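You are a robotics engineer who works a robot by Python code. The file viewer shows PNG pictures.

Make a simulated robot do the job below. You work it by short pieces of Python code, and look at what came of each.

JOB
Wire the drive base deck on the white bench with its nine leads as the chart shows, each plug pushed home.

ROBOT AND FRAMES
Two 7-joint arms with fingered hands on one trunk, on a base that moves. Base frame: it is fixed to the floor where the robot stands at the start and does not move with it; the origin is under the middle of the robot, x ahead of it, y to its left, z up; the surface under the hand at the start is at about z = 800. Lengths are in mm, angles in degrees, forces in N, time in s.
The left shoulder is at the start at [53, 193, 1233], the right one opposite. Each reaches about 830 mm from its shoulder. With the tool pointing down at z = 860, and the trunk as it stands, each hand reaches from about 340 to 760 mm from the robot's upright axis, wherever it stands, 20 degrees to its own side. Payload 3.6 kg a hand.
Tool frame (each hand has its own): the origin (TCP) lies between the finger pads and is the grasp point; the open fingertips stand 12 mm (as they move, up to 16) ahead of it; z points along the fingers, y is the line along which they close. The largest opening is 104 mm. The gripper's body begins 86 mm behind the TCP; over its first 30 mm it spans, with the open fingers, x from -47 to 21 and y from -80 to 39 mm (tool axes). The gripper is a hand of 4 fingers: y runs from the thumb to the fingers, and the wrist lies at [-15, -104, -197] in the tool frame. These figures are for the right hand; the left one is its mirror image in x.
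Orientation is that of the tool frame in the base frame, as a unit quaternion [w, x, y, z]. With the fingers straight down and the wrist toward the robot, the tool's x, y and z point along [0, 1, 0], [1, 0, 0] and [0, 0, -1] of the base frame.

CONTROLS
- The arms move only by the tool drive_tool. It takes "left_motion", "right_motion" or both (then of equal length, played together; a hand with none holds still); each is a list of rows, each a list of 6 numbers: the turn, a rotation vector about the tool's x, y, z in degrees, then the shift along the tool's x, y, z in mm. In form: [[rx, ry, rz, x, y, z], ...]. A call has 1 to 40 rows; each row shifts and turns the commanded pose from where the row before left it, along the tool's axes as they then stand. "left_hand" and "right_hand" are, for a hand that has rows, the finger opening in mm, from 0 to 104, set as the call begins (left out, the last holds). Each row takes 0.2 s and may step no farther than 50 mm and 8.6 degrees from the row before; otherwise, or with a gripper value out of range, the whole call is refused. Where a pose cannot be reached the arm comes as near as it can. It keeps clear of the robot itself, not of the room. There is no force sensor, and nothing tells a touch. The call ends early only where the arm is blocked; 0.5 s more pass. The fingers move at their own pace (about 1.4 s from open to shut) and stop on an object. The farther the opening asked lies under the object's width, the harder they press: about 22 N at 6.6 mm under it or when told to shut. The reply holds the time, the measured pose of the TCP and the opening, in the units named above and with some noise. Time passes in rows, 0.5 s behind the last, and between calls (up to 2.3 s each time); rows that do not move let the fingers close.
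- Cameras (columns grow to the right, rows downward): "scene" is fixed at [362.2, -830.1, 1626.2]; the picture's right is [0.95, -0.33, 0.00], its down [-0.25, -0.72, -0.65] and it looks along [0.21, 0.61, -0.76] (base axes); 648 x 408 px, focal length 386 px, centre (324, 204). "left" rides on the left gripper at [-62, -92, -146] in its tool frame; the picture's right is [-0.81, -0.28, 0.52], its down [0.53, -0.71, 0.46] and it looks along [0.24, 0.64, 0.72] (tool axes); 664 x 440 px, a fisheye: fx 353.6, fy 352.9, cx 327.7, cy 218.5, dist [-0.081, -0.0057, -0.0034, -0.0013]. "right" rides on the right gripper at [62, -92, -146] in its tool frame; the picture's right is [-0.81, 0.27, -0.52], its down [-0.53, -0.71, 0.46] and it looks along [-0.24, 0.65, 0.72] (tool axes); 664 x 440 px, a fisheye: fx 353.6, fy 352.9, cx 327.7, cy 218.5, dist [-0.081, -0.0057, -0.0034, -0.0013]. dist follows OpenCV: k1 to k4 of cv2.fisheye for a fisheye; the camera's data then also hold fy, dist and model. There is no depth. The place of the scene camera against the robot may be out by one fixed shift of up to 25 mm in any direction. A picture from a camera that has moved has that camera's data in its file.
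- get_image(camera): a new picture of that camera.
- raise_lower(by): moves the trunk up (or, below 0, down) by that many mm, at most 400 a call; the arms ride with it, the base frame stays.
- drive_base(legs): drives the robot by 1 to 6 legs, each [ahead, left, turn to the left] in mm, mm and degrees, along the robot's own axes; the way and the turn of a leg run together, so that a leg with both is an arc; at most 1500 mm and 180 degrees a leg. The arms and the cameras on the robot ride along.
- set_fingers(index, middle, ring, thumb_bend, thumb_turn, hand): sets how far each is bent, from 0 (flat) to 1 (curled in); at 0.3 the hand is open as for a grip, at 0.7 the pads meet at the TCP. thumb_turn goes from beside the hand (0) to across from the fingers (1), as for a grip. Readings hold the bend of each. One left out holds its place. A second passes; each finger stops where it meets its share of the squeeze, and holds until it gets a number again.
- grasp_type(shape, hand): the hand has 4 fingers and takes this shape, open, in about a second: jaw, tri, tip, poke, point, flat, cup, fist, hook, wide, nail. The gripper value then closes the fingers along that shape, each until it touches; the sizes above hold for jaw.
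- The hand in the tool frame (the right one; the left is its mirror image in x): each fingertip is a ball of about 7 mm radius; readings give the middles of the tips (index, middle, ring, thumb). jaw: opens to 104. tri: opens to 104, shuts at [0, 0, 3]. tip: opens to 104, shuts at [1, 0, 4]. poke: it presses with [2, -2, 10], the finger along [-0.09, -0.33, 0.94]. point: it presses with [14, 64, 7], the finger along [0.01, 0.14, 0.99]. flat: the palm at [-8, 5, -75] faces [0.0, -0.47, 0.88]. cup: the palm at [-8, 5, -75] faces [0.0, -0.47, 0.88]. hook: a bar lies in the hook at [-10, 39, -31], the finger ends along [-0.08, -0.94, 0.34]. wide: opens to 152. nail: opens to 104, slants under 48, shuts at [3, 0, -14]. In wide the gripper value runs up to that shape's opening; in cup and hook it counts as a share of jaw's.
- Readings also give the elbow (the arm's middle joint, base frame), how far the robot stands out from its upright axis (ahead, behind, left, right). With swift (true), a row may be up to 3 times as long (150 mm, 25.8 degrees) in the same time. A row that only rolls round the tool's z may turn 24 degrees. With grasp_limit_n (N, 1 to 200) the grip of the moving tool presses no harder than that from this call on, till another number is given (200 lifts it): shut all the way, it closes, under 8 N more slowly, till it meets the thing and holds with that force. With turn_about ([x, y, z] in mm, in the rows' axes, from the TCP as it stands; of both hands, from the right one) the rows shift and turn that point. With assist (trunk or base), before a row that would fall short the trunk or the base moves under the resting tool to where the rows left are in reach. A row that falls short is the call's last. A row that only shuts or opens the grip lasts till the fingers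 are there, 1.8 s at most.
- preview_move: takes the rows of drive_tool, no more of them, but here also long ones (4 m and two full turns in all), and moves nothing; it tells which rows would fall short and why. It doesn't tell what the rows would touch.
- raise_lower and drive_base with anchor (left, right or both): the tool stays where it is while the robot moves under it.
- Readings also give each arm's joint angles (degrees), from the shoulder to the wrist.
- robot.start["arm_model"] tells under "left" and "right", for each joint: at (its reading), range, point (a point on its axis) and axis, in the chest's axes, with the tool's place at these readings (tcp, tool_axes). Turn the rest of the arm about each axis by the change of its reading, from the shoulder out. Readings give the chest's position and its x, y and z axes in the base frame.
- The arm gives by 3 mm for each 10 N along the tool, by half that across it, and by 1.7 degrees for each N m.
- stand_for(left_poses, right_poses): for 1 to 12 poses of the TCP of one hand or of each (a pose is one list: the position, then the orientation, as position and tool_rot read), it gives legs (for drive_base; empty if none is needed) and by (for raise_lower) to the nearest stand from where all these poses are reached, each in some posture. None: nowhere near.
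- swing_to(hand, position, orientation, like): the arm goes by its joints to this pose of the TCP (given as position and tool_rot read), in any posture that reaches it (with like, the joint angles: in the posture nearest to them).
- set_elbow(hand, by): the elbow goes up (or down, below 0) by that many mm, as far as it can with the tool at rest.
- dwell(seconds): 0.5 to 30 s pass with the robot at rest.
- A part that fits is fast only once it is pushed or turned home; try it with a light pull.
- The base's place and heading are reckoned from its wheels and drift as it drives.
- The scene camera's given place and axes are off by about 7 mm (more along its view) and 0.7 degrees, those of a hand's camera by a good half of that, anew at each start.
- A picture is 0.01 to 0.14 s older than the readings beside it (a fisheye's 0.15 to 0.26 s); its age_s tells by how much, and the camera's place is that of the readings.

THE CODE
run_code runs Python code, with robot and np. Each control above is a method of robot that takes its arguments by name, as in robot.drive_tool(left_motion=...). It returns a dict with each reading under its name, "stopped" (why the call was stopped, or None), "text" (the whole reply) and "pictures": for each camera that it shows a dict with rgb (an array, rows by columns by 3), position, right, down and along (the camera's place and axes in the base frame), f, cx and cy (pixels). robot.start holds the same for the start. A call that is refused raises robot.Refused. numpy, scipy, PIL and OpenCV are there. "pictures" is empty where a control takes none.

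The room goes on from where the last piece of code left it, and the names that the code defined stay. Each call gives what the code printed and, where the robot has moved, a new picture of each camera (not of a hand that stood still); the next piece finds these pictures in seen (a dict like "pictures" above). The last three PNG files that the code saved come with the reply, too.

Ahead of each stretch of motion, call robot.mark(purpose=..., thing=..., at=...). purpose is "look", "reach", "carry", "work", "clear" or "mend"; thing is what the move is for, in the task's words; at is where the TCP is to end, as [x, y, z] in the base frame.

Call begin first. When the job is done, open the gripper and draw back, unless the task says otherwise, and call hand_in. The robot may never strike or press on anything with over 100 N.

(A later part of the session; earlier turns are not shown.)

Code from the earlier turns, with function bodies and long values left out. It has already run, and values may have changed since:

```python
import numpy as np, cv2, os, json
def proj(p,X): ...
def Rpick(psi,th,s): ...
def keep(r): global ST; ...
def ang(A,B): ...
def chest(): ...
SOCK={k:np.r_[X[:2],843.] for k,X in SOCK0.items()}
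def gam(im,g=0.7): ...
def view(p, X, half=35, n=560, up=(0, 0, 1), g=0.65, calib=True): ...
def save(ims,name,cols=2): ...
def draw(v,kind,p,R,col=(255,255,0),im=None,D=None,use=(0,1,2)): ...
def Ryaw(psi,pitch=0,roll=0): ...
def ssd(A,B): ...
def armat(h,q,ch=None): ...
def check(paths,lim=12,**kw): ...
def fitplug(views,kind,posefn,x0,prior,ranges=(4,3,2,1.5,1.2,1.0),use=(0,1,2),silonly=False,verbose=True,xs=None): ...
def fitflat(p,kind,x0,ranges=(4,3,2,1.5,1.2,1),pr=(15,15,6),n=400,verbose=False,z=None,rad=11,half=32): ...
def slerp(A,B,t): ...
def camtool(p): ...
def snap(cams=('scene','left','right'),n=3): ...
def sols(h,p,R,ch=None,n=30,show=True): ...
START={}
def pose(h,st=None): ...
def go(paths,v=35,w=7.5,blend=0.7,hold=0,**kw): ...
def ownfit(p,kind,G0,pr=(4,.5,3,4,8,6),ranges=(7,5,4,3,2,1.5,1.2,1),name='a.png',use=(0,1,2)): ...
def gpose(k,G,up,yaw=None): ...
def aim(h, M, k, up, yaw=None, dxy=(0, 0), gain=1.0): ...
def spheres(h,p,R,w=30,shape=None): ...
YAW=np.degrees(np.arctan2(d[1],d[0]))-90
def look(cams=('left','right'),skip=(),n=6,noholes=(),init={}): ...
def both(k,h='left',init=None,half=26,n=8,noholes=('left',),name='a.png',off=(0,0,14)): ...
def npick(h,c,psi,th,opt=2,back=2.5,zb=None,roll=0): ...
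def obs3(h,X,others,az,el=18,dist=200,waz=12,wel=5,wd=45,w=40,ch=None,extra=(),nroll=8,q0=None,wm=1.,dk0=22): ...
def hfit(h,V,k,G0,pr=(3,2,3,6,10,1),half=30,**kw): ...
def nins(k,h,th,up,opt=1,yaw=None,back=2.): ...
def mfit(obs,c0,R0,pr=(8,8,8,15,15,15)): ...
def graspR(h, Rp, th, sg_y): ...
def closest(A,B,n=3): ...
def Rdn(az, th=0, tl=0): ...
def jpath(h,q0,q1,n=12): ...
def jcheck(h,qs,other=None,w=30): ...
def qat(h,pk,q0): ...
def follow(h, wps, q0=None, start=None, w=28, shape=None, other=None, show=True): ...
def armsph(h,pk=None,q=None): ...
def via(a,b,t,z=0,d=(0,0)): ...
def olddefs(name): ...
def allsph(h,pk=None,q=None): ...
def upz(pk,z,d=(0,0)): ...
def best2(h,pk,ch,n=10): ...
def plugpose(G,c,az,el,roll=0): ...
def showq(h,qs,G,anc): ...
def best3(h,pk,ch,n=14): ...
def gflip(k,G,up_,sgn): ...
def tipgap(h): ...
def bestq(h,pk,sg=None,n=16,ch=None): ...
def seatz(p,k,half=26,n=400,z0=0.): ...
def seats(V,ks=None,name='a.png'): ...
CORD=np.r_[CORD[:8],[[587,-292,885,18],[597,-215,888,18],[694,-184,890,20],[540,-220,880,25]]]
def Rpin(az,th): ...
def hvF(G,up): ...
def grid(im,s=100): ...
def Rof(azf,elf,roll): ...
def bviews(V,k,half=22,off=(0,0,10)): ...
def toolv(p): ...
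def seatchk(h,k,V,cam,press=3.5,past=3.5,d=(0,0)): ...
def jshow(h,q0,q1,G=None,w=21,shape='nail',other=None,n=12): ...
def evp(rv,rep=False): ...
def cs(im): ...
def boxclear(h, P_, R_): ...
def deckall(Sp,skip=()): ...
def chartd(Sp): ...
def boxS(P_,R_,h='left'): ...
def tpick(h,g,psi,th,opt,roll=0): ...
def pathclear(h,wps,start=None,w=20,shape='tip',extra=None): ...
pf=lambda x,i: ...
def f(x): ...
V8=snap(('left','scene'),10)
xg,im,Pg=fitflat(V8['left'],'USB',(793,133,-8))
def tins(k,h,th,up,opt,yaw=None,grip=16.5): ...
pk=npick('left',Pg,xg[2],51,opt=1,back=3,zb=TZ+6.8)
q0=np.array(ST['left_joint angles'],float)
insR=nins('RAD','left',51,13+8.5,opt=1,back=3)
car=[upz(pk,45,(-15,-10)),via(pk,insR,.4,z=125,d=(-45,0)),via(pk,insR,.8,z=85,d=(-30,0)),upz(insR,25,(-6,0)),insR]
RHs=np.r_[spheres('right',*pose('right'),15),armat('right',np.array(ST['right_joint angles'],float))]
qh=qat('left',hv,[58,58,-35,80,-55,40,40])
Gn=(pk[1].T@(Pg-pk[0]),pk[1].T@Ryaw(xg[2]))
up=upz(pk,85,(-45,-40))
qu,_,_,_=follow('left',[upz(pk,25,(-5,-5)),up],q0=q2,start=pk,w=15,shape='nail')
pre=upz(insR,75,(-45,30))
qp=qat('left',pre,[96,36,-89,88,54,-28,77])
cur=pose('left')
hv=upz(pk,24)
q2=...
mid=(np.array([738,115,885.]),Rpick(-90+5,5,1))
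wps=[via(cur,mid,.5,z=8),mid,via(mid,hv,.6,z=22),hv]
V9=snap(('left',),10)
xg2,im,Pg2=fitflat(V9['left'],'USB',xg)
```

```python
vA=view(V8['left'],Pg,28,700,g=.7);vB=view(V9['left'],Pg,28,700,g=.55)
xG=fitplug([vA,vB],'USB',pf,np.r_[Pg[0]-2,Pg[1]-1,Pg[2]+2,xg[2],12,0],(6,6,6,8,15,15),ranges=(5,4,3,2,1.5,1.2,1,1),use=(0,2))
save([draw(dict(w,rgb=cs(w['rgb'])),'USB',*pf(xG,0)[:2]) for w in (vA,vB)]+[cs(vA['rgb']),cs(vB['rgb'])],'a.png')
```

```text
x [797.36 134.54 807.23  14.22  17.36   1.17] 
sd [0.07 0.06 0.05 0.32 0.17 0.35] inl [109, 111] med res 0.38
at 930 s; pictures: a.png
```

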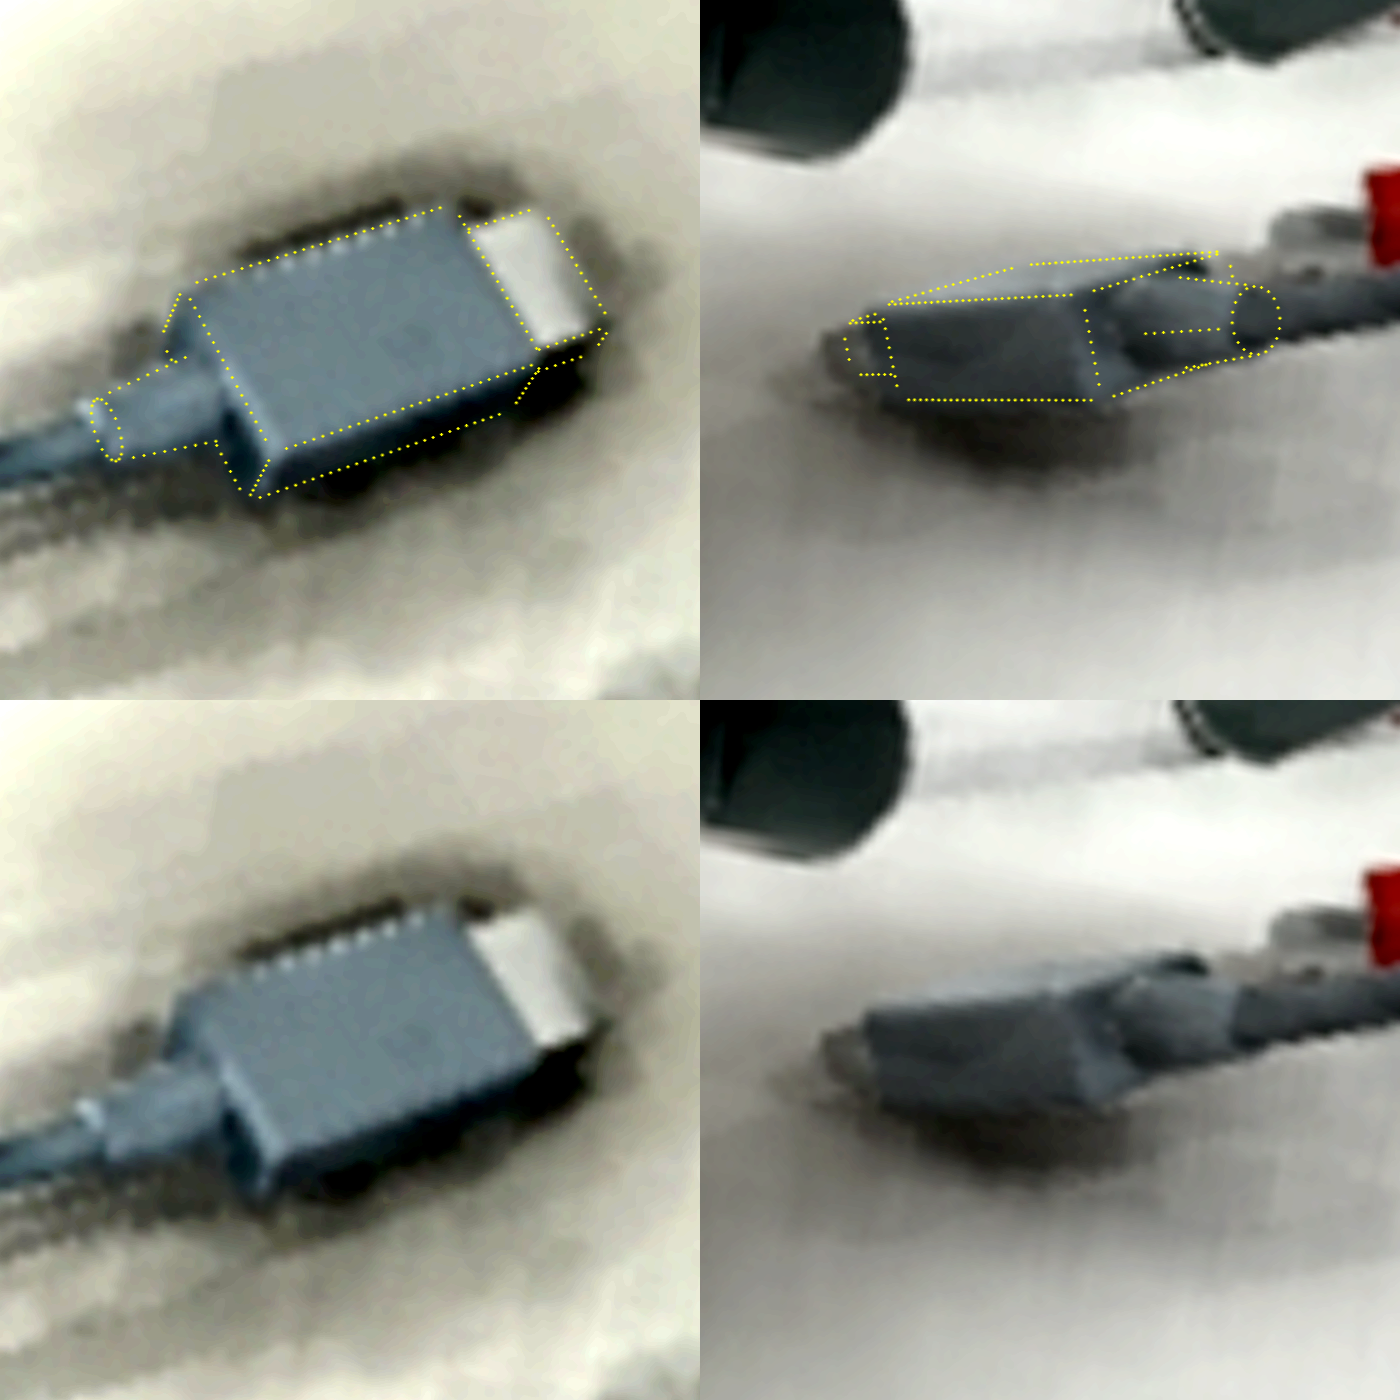

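```python
def nailS(P_,R_,w=15):
    Sp=spheres('left',P_,R_,w,'nail');X=np.array([[27,30,-37,8.5],[26.5,10,-41,8],[24.8,-7,-55,7],[10,32,-33,8.5],[9.5,13,-35,8],[9.3,-4.3,-47,7]]);return np.r_[Sp[:6],np.c_[P_+X[:,:3]@R_.T,X[:,3]],Sp[9:]]
for th in (62,68,72):
    for back in (5,8):
        p_=nins('H','left',th,0,opt=1,back=back);print(th,back,deckall(nailS(*p_)))
insH=nins('H','left',69,13+8.5,opt=1,back=6.5);print(best3('left',insH,chest(),8))
cG=np.array([797.4,134.6,808.3]);RG=Ryaw(16,16,0);g=cG-6.5*RG[:,0];print(g)
pk=npick('left',g,16,54,opt=1,back=0,zb=g[2]+.3)
q2,_,_,_=follow('left',[upz(pk,12),pk],w=27,shape='nail')
car=[upz(pk,45,(-15,-10)),via(pk,insH,.4,z=125,d=(-25,0)),via(pk,insH,.8,z=95,d=(-10,0)),upz(insH,45),insH]
q3,_,_,_=follow('left',car,q0=q2,start=pk,w=15,shape='nail')
LH=np.r_[spheres('left',*insH,15,'nail'),armat('left',q3)]
oA=obs3('right',SOCK['H'],[LH,CORD],60,20,185)
```

```text
62 5 {'mod': (6, 2), 'F': (14, 12), 'G': (-7, 12)}
62 8 {'mod': (9, 2), 'F': (16, 12), 'G': (-4, 12)}
68 5 {'mod': (6, 2), 'G': (-3, 8)}
68 8 {'mod': (9, 2), 'G': (-1, 8)}
72 5 {'mod': (6, 2), 'G': (0, 8)}
72 8 {'mod': (9, 2), 'G': (2, 7)}
s28 m28 c78 [72, 44, -59, 116, 37, -64, 68] e[428, 97, 1013] / s-2 m2 c-2 [43, 4, -10, 116, -162, 89, -159] e[358, -84, 882]
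[791.39 132.88 810.09]
n 4 err 0.1 margin 32 {'bench': 1} body 257 other 999 q [  51   51  -22   63  111  -38 -134] elbow [356. 132. 998.]
n 18 err 0.2 margin 23 {'door': 43, 'bench': 6, 'deck': -2} body 206 other 999 q [ 57  35 -39 116  34 -73  54] elbow [401.  59. 955.]
J 3.0 az/el/d 75 20 175 uv [125. 287.] tcp [ 769. -249.  905.] cam [ 647. -386.  900.] q [ 81.  31. -76.  74.   3.  32.  48.] elbow [ 476. -626. 1012.] env 34 deck 21 other 31 body 236 turn 69
J 71.9 az/el/d 59 20 180 uv [173. 203.] tcp [ 681. -209.  926.] cam [ 604. -373.  899.] q [ 93.  38. -98. 112. -34. -11.   3.] elbow [ 484. -659. 1061.] env 6 deck 17 other -6 body 209 turn 35
J 13.8 az/el/d 76 35 213 uv [183. 187.] tcp [ 766. -289.  872.] cam [ 648. -398.  961.] q [ 124.   27. -133.   84.   42.   15.   42.] elbow [ 536. -610. 1188.] env 33 deck 18 other 30 body 221 turn 71
at 930 s; pictures: none, as the robot has not moved
```

```python
robot.mark(purpose='reach',thing='grey lead plug for COMPUTER H',at=pk[0].round().tolist())
go({'left':[upz(pk,10),pk]},v=10,w=5,blend=.5)
V10=snap(('left',),10);Pv,Rv=camtool(V10['left'])
vC=view(V10['left'],cG,28,700,g=.55)
xG2=fitplug([vA,vC],'USB',pf,np.r_[cG,16,16,0],(4,4,4,6,8,10),ranges=(3,2,1.5,1.2,1,1),use=(0,2))
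im=draw(dict(vC,rgb=cs(vC['rgb'])),'USB',*pf(xG2,0)[:2]);F=np.array(ST['left_fingertips'])
for t in np.linspace(0,1,15): u=proj(vC,Pv+Rv@(F[0]*t+F[3]*(1-t)));cv2.circle(im,(int(u[0]),int(u[1])),3,(255,0,0),-1)
Rp=Ryaw(*xG2[3:]);print('tips in plug frame',[(Rp.T@(Pv+Rv@F[i]-xG2[:3])).round(1) for i in (0,3)])
save([im,cs(vC['rgb'])],'a.png')
```

```text
left at [806.2 135.5 803.6] err [ 1.39 -0.39 -1.02] 0.38 deg w 26.9 q [  51.   50.  -21.   63.  111.  -38. -134.] elbow [355.4, 132.1, 995.4] t 931.0
x [797.1  133.95 808.54  13.65  16.32  -4.72] 
sd [0.07 0.1  0.18 0.43 0.58 1.31] inl [107, 19] med res 0.19
tips in plug frame [array([ -3. , -21.8,  -1.5]), array([-6.8, 22. ,  3.3])]
at 931 s; pictures: scene, left, a.png
```

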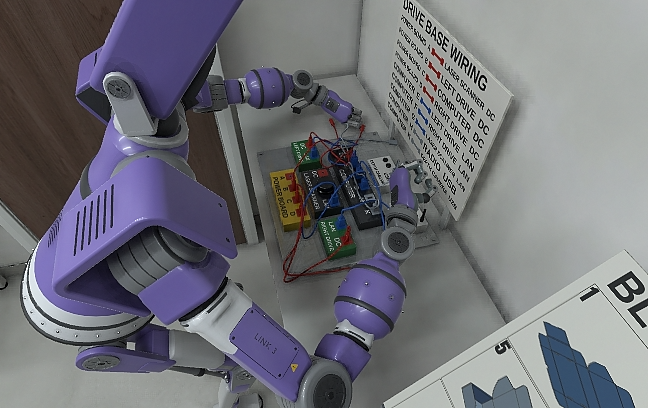

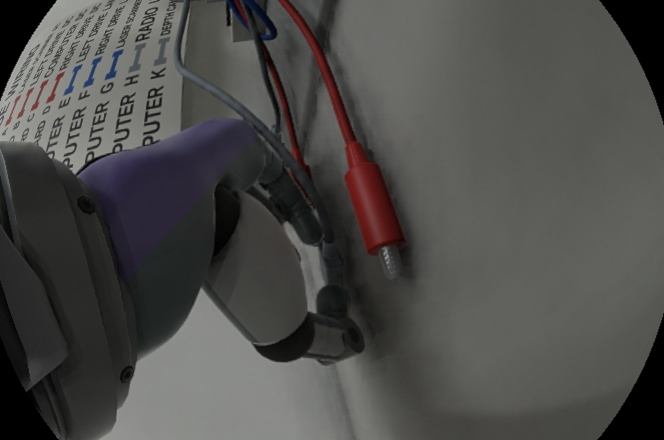

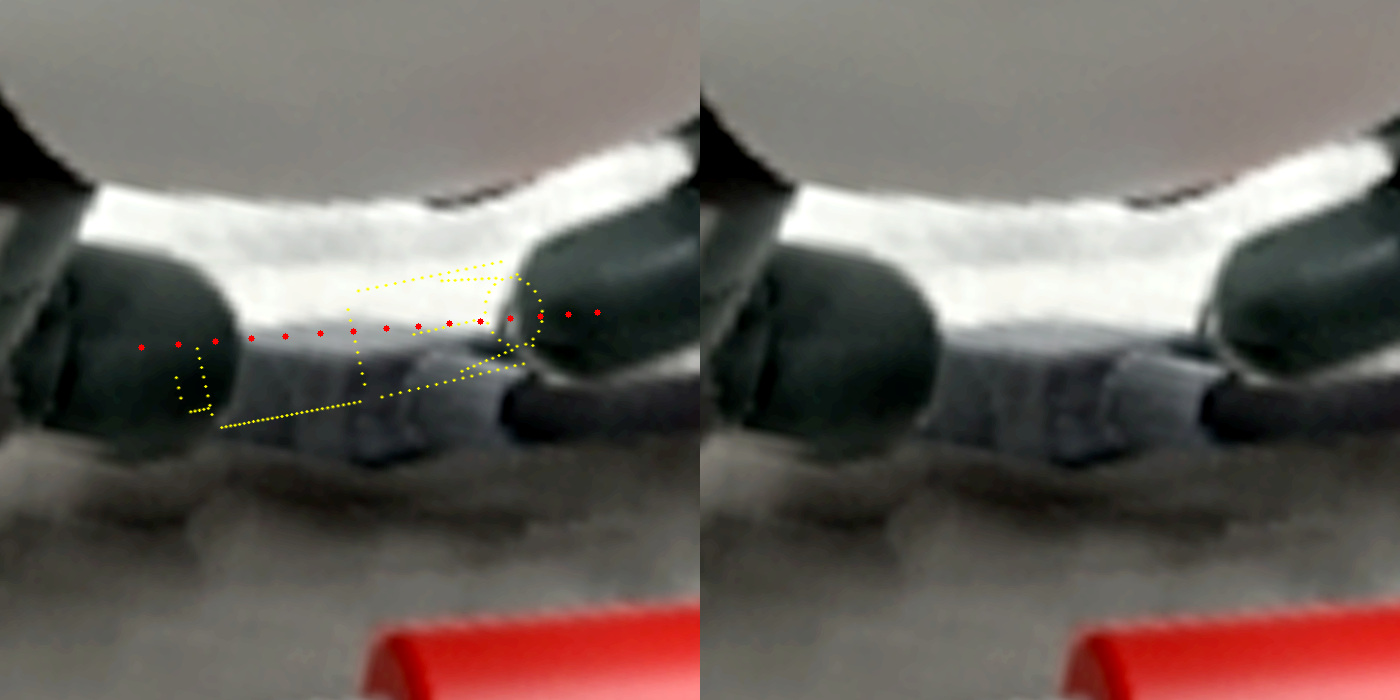

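```python
robot.mark(purpose='reach',thing='grey lead plug for RADIO',at=pk[0].round().tolist())
pk=npick('left',g+[1,0,0],13,53,opt=1,back=0,zb=g[2]-3.2)
go({'left':[pk]},v=4,w=3)
V10=snap(('left',),10);Pv,Rv=camtool(V10['left']);vC=view(V10['left'],cG,28,700,g=.55);im=cs(vC['rgb']);F=np.array(ST['left_fingertips'])
for t in np.linspace(0,1,15): u=proj(vC,Pv+Rv@(F[0]*t+F[3]*(1-t)));cv2.circle(im,(int(u[0]),int(u[1])),3,(255,0,0),-1)
print([(Pv+Rv@F[i]).round(1) for i in (0,3)]);save([im],'a.png',1)
```

```text
left at [806.7 135.1 800.1] err [ 0.85 -0.06 -0.78] 0.19 deg w 26.0 q [  53.   49.  -21.   59.  111.  -43. -138.] elbow [366.6, 128.1, 996.5] t 932.4
[array([799. , 112.6, 806.4]), array([787.3, 153.9, 808.3])]
at 932 s; pictures: scene, left, a.png
```

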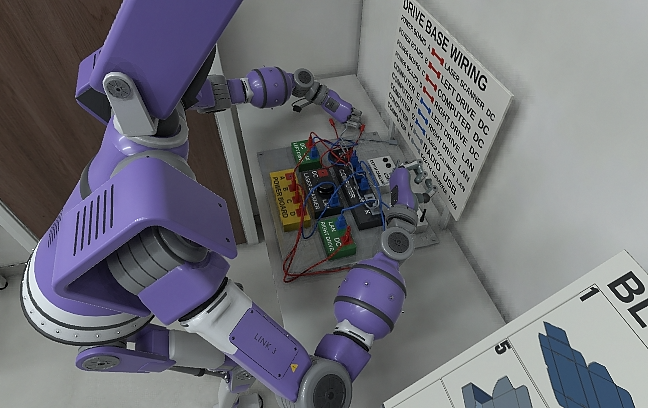

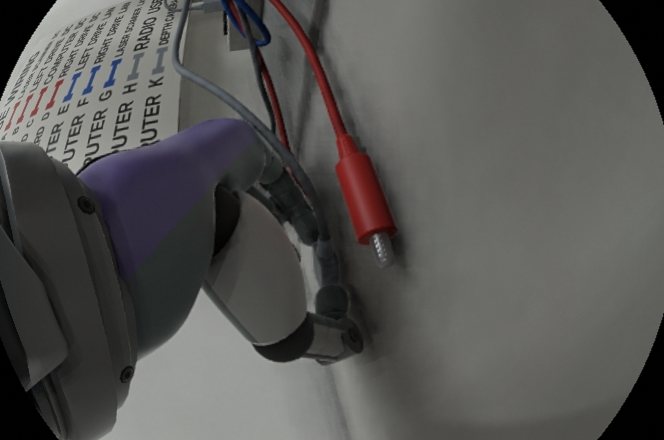

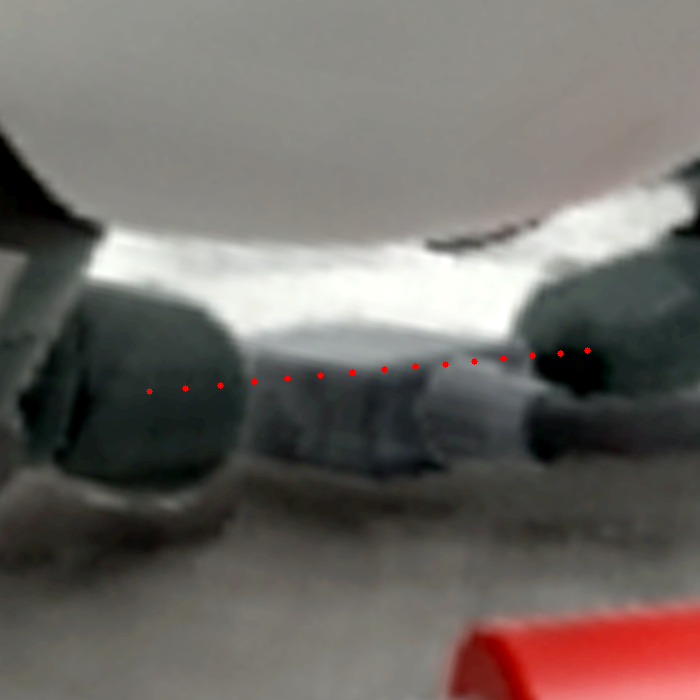

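```python
go({'left':[upz(pk,-1.6)]},v=3,w=3)
keep(robot.drive_tool(left_motion=[[0]*6]*2,left_hand=0,grasp_limit_n=16));print(ST['left_gripper_width'],ST['left_fingertips'],tipgap('left'))
robot.mark(purpose='carry',thing='grey lead plug for RADIO',at=insR[0].round().tolist())
go({'left':[upz(pk,8),upz(pk,26,(-6,-6))]},v=9,w=3)
V11=snap(('left',),10);print(ST['left_gripper_width'],ST['left_fingertips'],tipgap('left'))
Gn=(pk[1].T@(np.array([797.3,134.2,803.8])-upz(pk,-1.6)[0]),pk[1].T@Ryaw(13.5));print(Gn[0]);Gn=ownfit(V11['left'],'USB',Gn)
```

```text
left at [806.6 135.3 799.7] err [0.75 0.14 0.42] 0.19 deg w 27.8 q [  53.   49.  -21.   59.  111.  -43. -138.] elbow [366.6, 128.1, 996.5] t 933.4
13.7 [[-3.4, 13.3, -13.3], [9.3, -4.3, -46.7], [24.8, -7.1, -54.9], [-2.2, -15.2, -15.1]] 28.6
left at [799.8 128.8 828. ] err [-0.05 -0.36  1.12] 0.46 deg w 11.7 q [  52.   54.  -23.   67.  112.  -41. -131.] elbow [357.7, 145.2, 1013.5] t 936.1
11.7 [[-3.6, 13.6, -13.6], [7.6, -2.7, -58.2], [24.9, -5.4, -65.3], [-2.2, -13.8, -14.3]] 27.4
[-1.54 -0.98 -9.55]
x [ 0.9  -0.04  0.7   2.21  3.77 -0.91] 
sd [1.09 0.48 0.22 2.34 0.7  0.66] inl [58] med res 0.31
G [-0.44 -0.95 -9.25] axis [ 0.55 -0.05  0.84] y [-0.04 -1.   -0.03]
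at 936 s; pictures: scene, left, a.png
```

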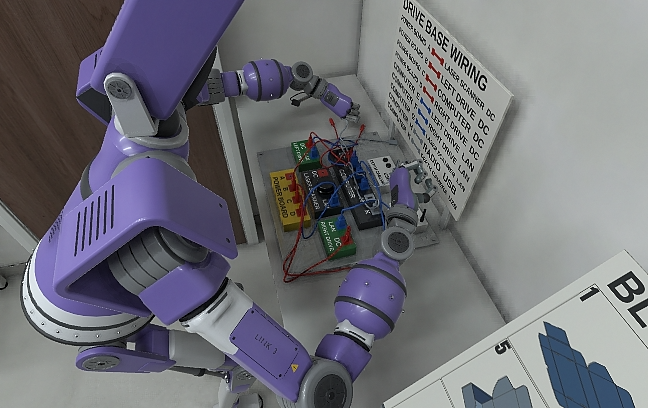

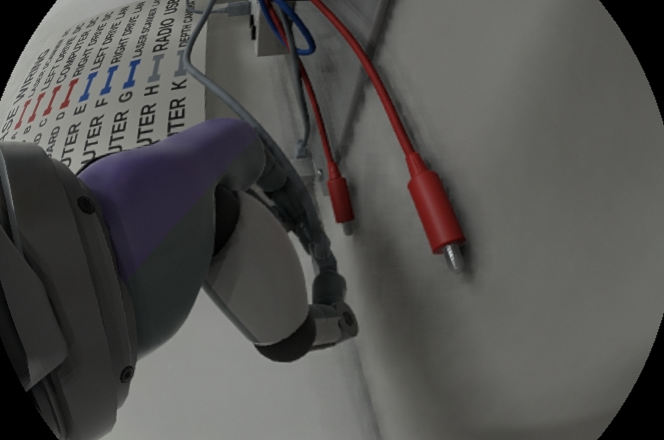

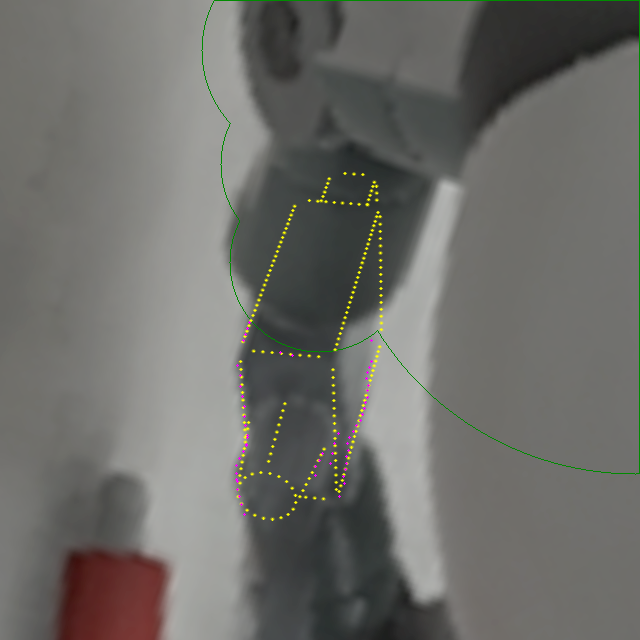

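```python
insR=gpose('RAD',Gn,13,None)
if insR[1][0,1]<0: insR=gpose('RAD',Gn,13,YAW+180)
print(insR[0],insR[1].round(2));cur=pose('left')
m1=via(cur,insR,.3,z=85,d=(-35,0));m2=via(cur,insR,.72,z=78,d=(-32,0));m3=upz(insR,30,(-8,5))
q,_,_,_=follow('left',[upz(cur,30,(-15,-15)),m1,m2,m3,insR],w=15,shape='nail',other=RHs);print(m1[0],m2[0]);print(pathclear('left',[upz(cur,30,(-15,-15)),m1,m2,m3,insR],w=15,shape='nail'))
go({'left':[upz(cur,30,(-15,-15)),m1,m2]},v=24,w=6,grasp_limit_n=22)
V12=snap(n=6);print(ST['left_gripper_width'],ST['left_fingertips'],tipgap('left'))
save([view(V12['scene'],[740,-110,870],190,900,g=.8),view(V12['right'],[750,-170,890],110,900)],'a.png')
```

```text
[ 783.24 -297.13  865.31] [[ 0.09  1.   -0.  ]
 [ 0.83 -0.08 -0.55]
 [-0.55  0.05 -0.84]]
n 19 err 0.3 margin 36 {'door': 48, 'back': 49, 'chart': 8, 'bench': 27, 'deck': 27} body 215 other 22 q [ 67  23 -41  91  41 -56  46] elbow [452.  -2. 957.]
[759.87   1.27 923.41] [ 755.89 -177.77  932.55]
[[ 61  61  62  65  70  73  73  73  73  73  73  73  73  72  71  69  67  65  63  61  60  58  57  56  55  54  52  48  44  40  35  31  27  24  20  16  13  12  12]
 [ 93  93  94  99 103 105 103 101  99  97  95  93  91  89  86  82  78  75  72  68  66  63  60  58  56  54  52  49  45  42  39  36  34  32  29  26  23  22  22]
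 [106 106 105 103  99  94  89  85  76  70  69  71  78  86  89  84  80  70  60  50  44  40  41  45  43  44  47  42  41  45  47  48  44  42  41  35  31  27  27]]
left at [ 753.2 -178.   934.2] err [-2.69 -0.23  1.65] 0.45 deg w 10.3 q [ 67.  43. -37. 108.  51. -60.  22.] elbow [421.2, 93.8, 1003.3] t 940.0
10.3 [[-3.0, 11.8, -11.9], [8.2, -2.2, -59.2], [25.1, -4.2, -66.0], [-2.2, -13.8, -14.3]] 25.7
at 940 s; pictures: scene, left, a.png
```

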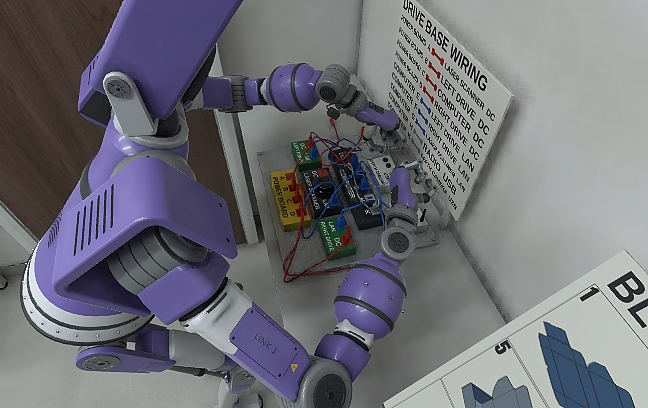

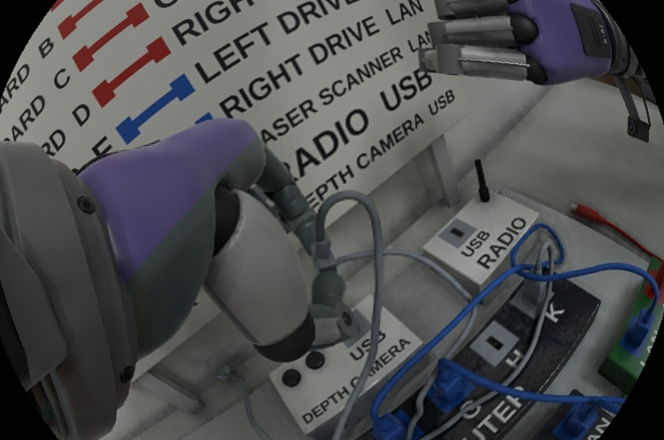

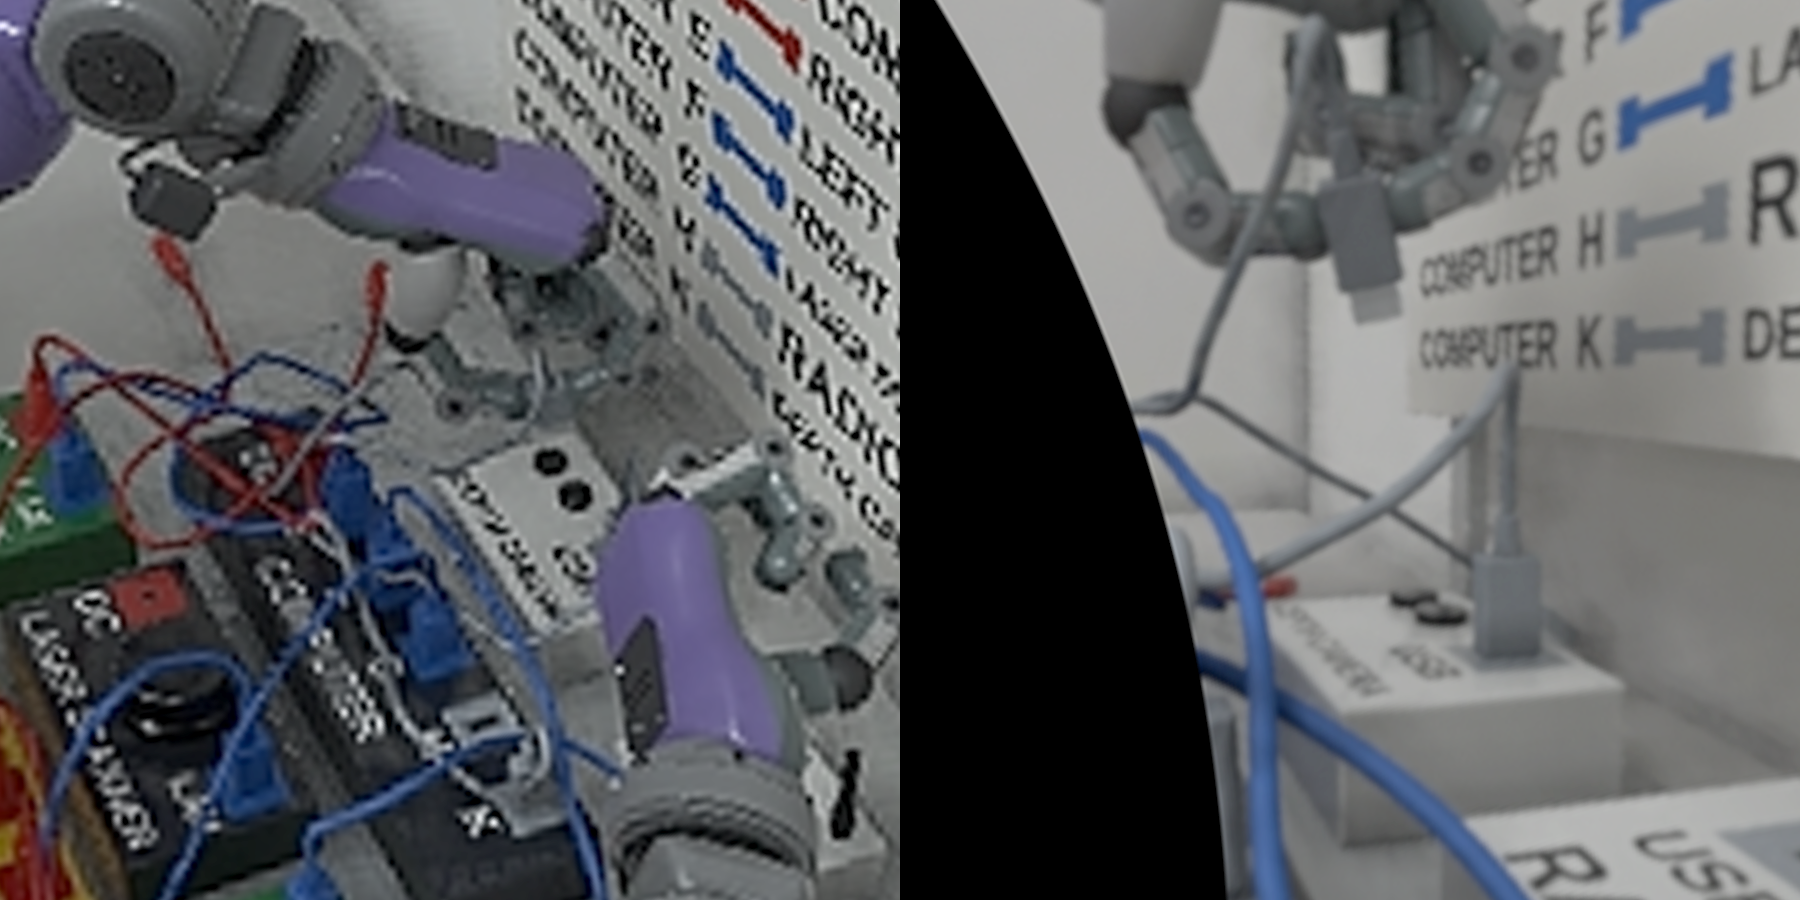

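```python
V12=look(n=8,noholes=('right',),skip=('RAD',))
M=hfit('left',V12,'RAD',Gn,pr=(3,2,3,8,12,10));Gn2=M['G'];print(Gn2[1].round(2))
```

```text
left 1 595 med 0.24 [ 0.12 -0.13  0.05 -0.57 -0.28 -0.18] sd [0.32 0.31 0.21]
right 0 293 med 0.35 [ 0.06  0.1   0.04 -0.18  4.41  1.81] sd [0.23 0.25 0.38]
x [-1.03  1.23  0.11  0.05  0.97  0.76] 
sd [0.07 0.06 0.08 0.22 0.42 0.73] inl [52, 89] med res 0.29
tip-socket [-26.56 122.95  84.72] lean x,y deg [18.17 15.88] yaw -19.1 | G [ -0.96  -2.14 -10.21] axis [ 0.53 -0.05  0.84] vis-kin [-0.29  0.22 -0.61]
[[ 0.53 -0.03  0.85]
 [-0.05 -1.   -0.01]
 [ 0.84 -0.04 -0.53]]
at 940 s; pictures: a.png
```

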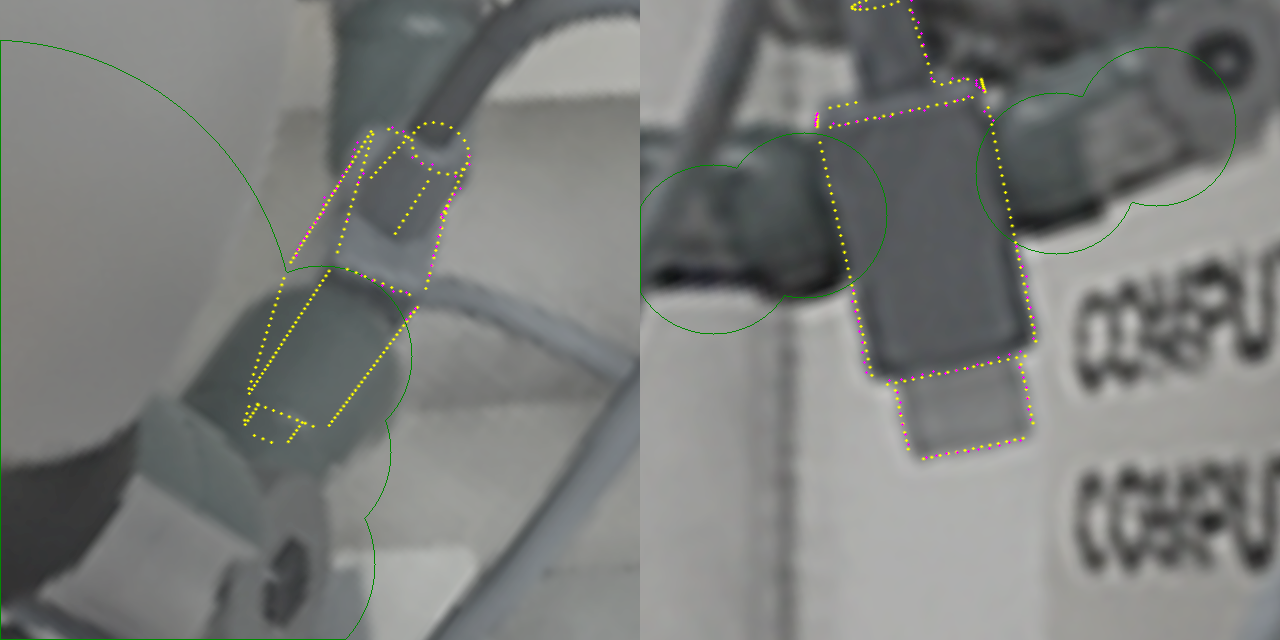

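```python
def gp(k,G,up,ydir=(1,0,0)):
    a=gpose(k,G,up,None)
    return a if a[1][:,1]@np.array(ydir)>0 else gpose(k,G,up,YAW+180)
insR=gp('RAD',Gn2,13);m3=upz(insR,38,(-8,8))
follow('left',[m3,insR],w=15,shape='nail',other=RHs);print(pathclear('left',[m3,insR],w=15,shape='nail'))
go({'left':[m3,insR]},v=17,w=5,blend=.6)
V=both('RAD',init=V12,noholes=('left','right'));print(ST['left_gripper_width'],ST['left_fingertips'],tipgap('left'))
M=hfit('left',V,'RAD',Gn2,pr=(3,2,3,6,10,6),name='b.png')
```

```text
n 8 err 0.1 margin 37 {'back': 48, 'chart': 6, 'bench': 59, 'deck': 25} body 209 other 18 q [ 65  21 -39  90  38 -58  46] elbow [450. -10. 953.]
[[53 53 53 51 47 42 38 34 30 27 23 19 16 13 11 11 10]
 [54 53 53 51 47 44 41 39 36 34 32 30 27 24 22 22 22]
 [48 48 48 45 43 44 48 50 51 48 45 45 40 35 29 26 26]]
left at [ 781.7 -297.8  865.1] err [-2.85 -0.66  0.9 ] 0.31 deg w 8.9 q [ 66.  21. -40.  91.  39. -58.  46.] elbow [447.0, -8.7, 953.0] t 942.9
left 0 202 med 0.21 [-0.16 -0.05 -0.02 -0.28  1.25  2.58] sd [0.48 0.64 0.26]
right 0 267 med 0.36 [0.17 0.26 0.14 0.46 4.32 1.59] sd [0.3  0.25 0.48]
left picture right [-0.31 -0.95  0.  ] elev 57 px/mm 15.0
right picture right [ 0.72 -0.7   0.  ] elev 19 px/mm 15.0
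8.9 [[-3.0, 11.8, -11.9], [8.2, -2.2, -59.2], [25.1, -4.2, -66.0], [0.0, -14.2, -15.6]] 26.4
x [-0.85  0.13 -0.49 -4.62  1.04  6.53] 
sd [0.05 0.09 0.08 0.36 0.38 0.68] inl [58, 73] med res 0.30
tip-socket [-1.88 -0.15 17.81] lean x,y deg [ 4.6  -1.54] yaw -6.8 | G [ -1.83  -2.23 -10.68] axis [0.52 0.03 0.85] vis-kin [-0.57  1.5   3.  ]
at 943 s; pictures: scene, left, a.png, b.png
```

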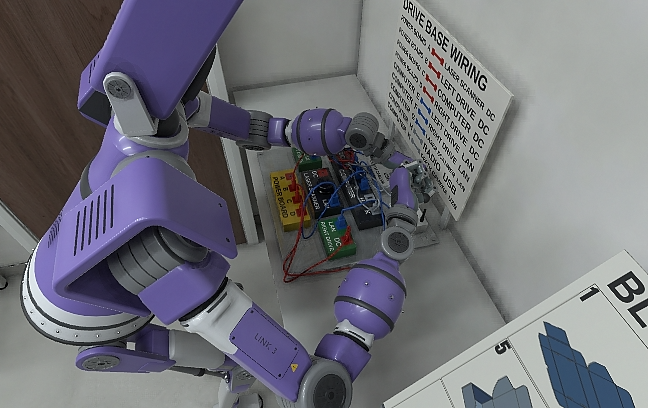

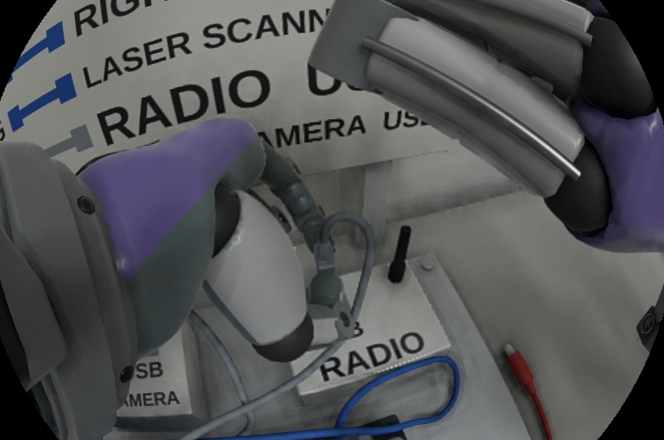

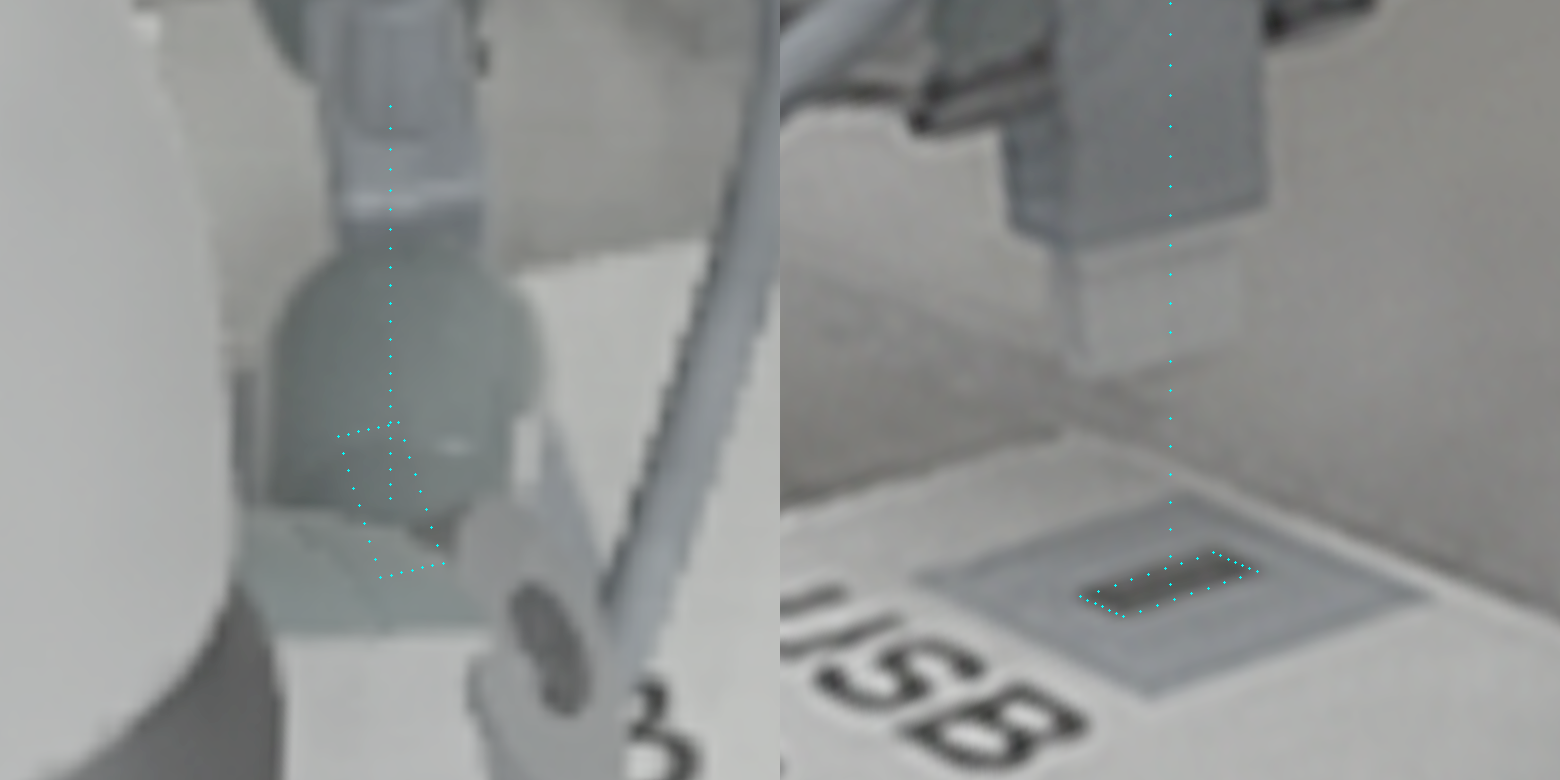

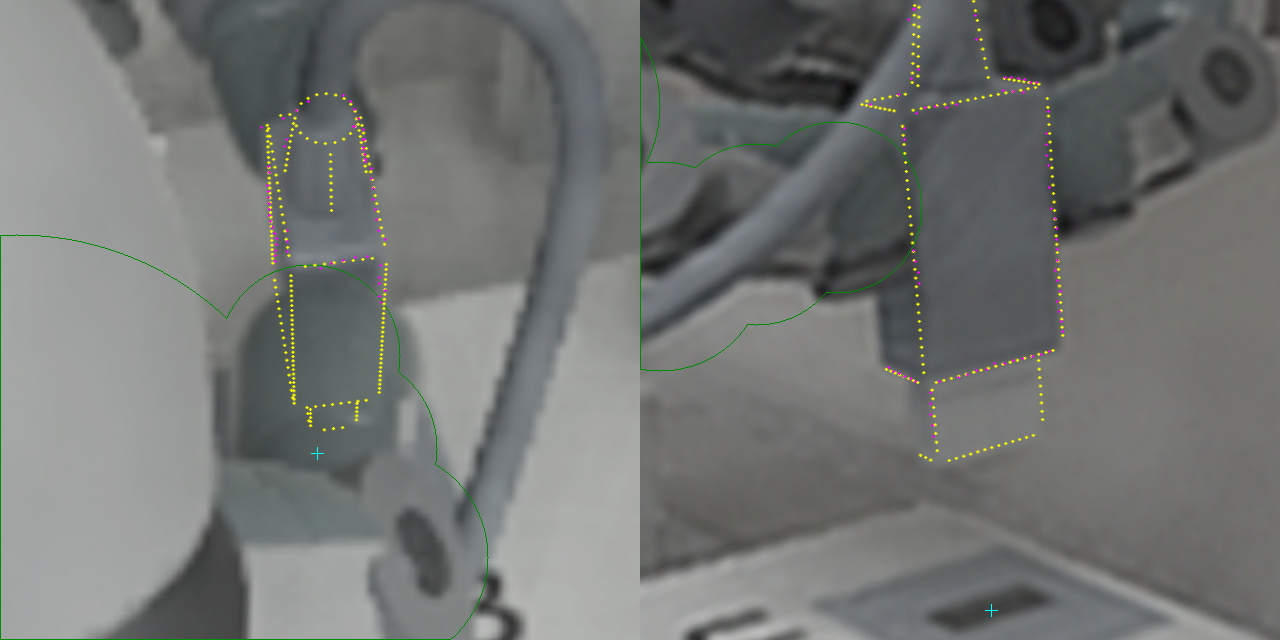

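```python
t=aim('left',M,'RAD',5.,gain=.85);S0=START['left'];print(t[0]-S0[0],ang(t[1],S0[1]),'chart',chartd(nailS(*t)),chartd(boxS(*t)),'seat',chartd(nailS(*upz(t,-13))),chartd(boxS(*upz(t,-13))),deckall(nailS(*upz(t,-13))),ssd(nailS(*t),RHs))
go({'left':[t]},v=5,w=2.5)
V=both('RAD',init=V,noholes=('left','right'),off=(0,0,10));print(ST['left_gripper_width'],ST['left_fingertips'],tipgap('left'))
M=hfit('left',V,'RAD',M['G'],pr=(3,2,3,6,10,6),name='b.png')
```

```text
[  3.04   0.07 -12.98] 7.106147719512481 chart 10 22 seat 13 22 {'mod': (6, 2)} 5.327456425506142
left at [ 785.5 -295.7  852.9] err [ 1.33  0.52 -2.22] 0.41 deg w 8.7 q [ 65.  19. -40.  89.  33. -62.  52.] elbow [448.7, -23.4, 948.2] t 944.4
left 0 177 med 0.24 [-0.57  0.57 -0.19  1.68  2.42  1.3 ] sd [0.72 0.87 0.32]
right 0 252 med 0.38 [0.09 0.22 0.13 0.45 4.45 1.77] sd [0.29 0.24 0.42]
left picture right [-0.25 -0.97  0.  ] elev 60 px/mm 15.0
right picture right [ 0.72 -0.7   0.  ] elev 20 px/mm 15.0
8.7 [[-3.0, 11.8, -11.9], [8.2, -2.2, -59.2], [25.1, -4.2, -66.0], [-0.9, -14.0, -15.3]] 26.1
x [ 1.78  0.14  0.65  1.28  0.71 -4.3 ] 
sd [0.08 0.09 0.09 0.44 0.36 0.52] inl [47, 92] med res 0.29
tip-socket [0.4  0.88 0.74] lean x,y deg [-0.97 -1.16] yaw 3.1 | G [-0.34 -2.24 -9.5 ] axis [0.51 0.01 0.86] vis-kin [-0.32  0.   -0.25]
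at 944 s; pictures: scene, left, a.png, b.png
```

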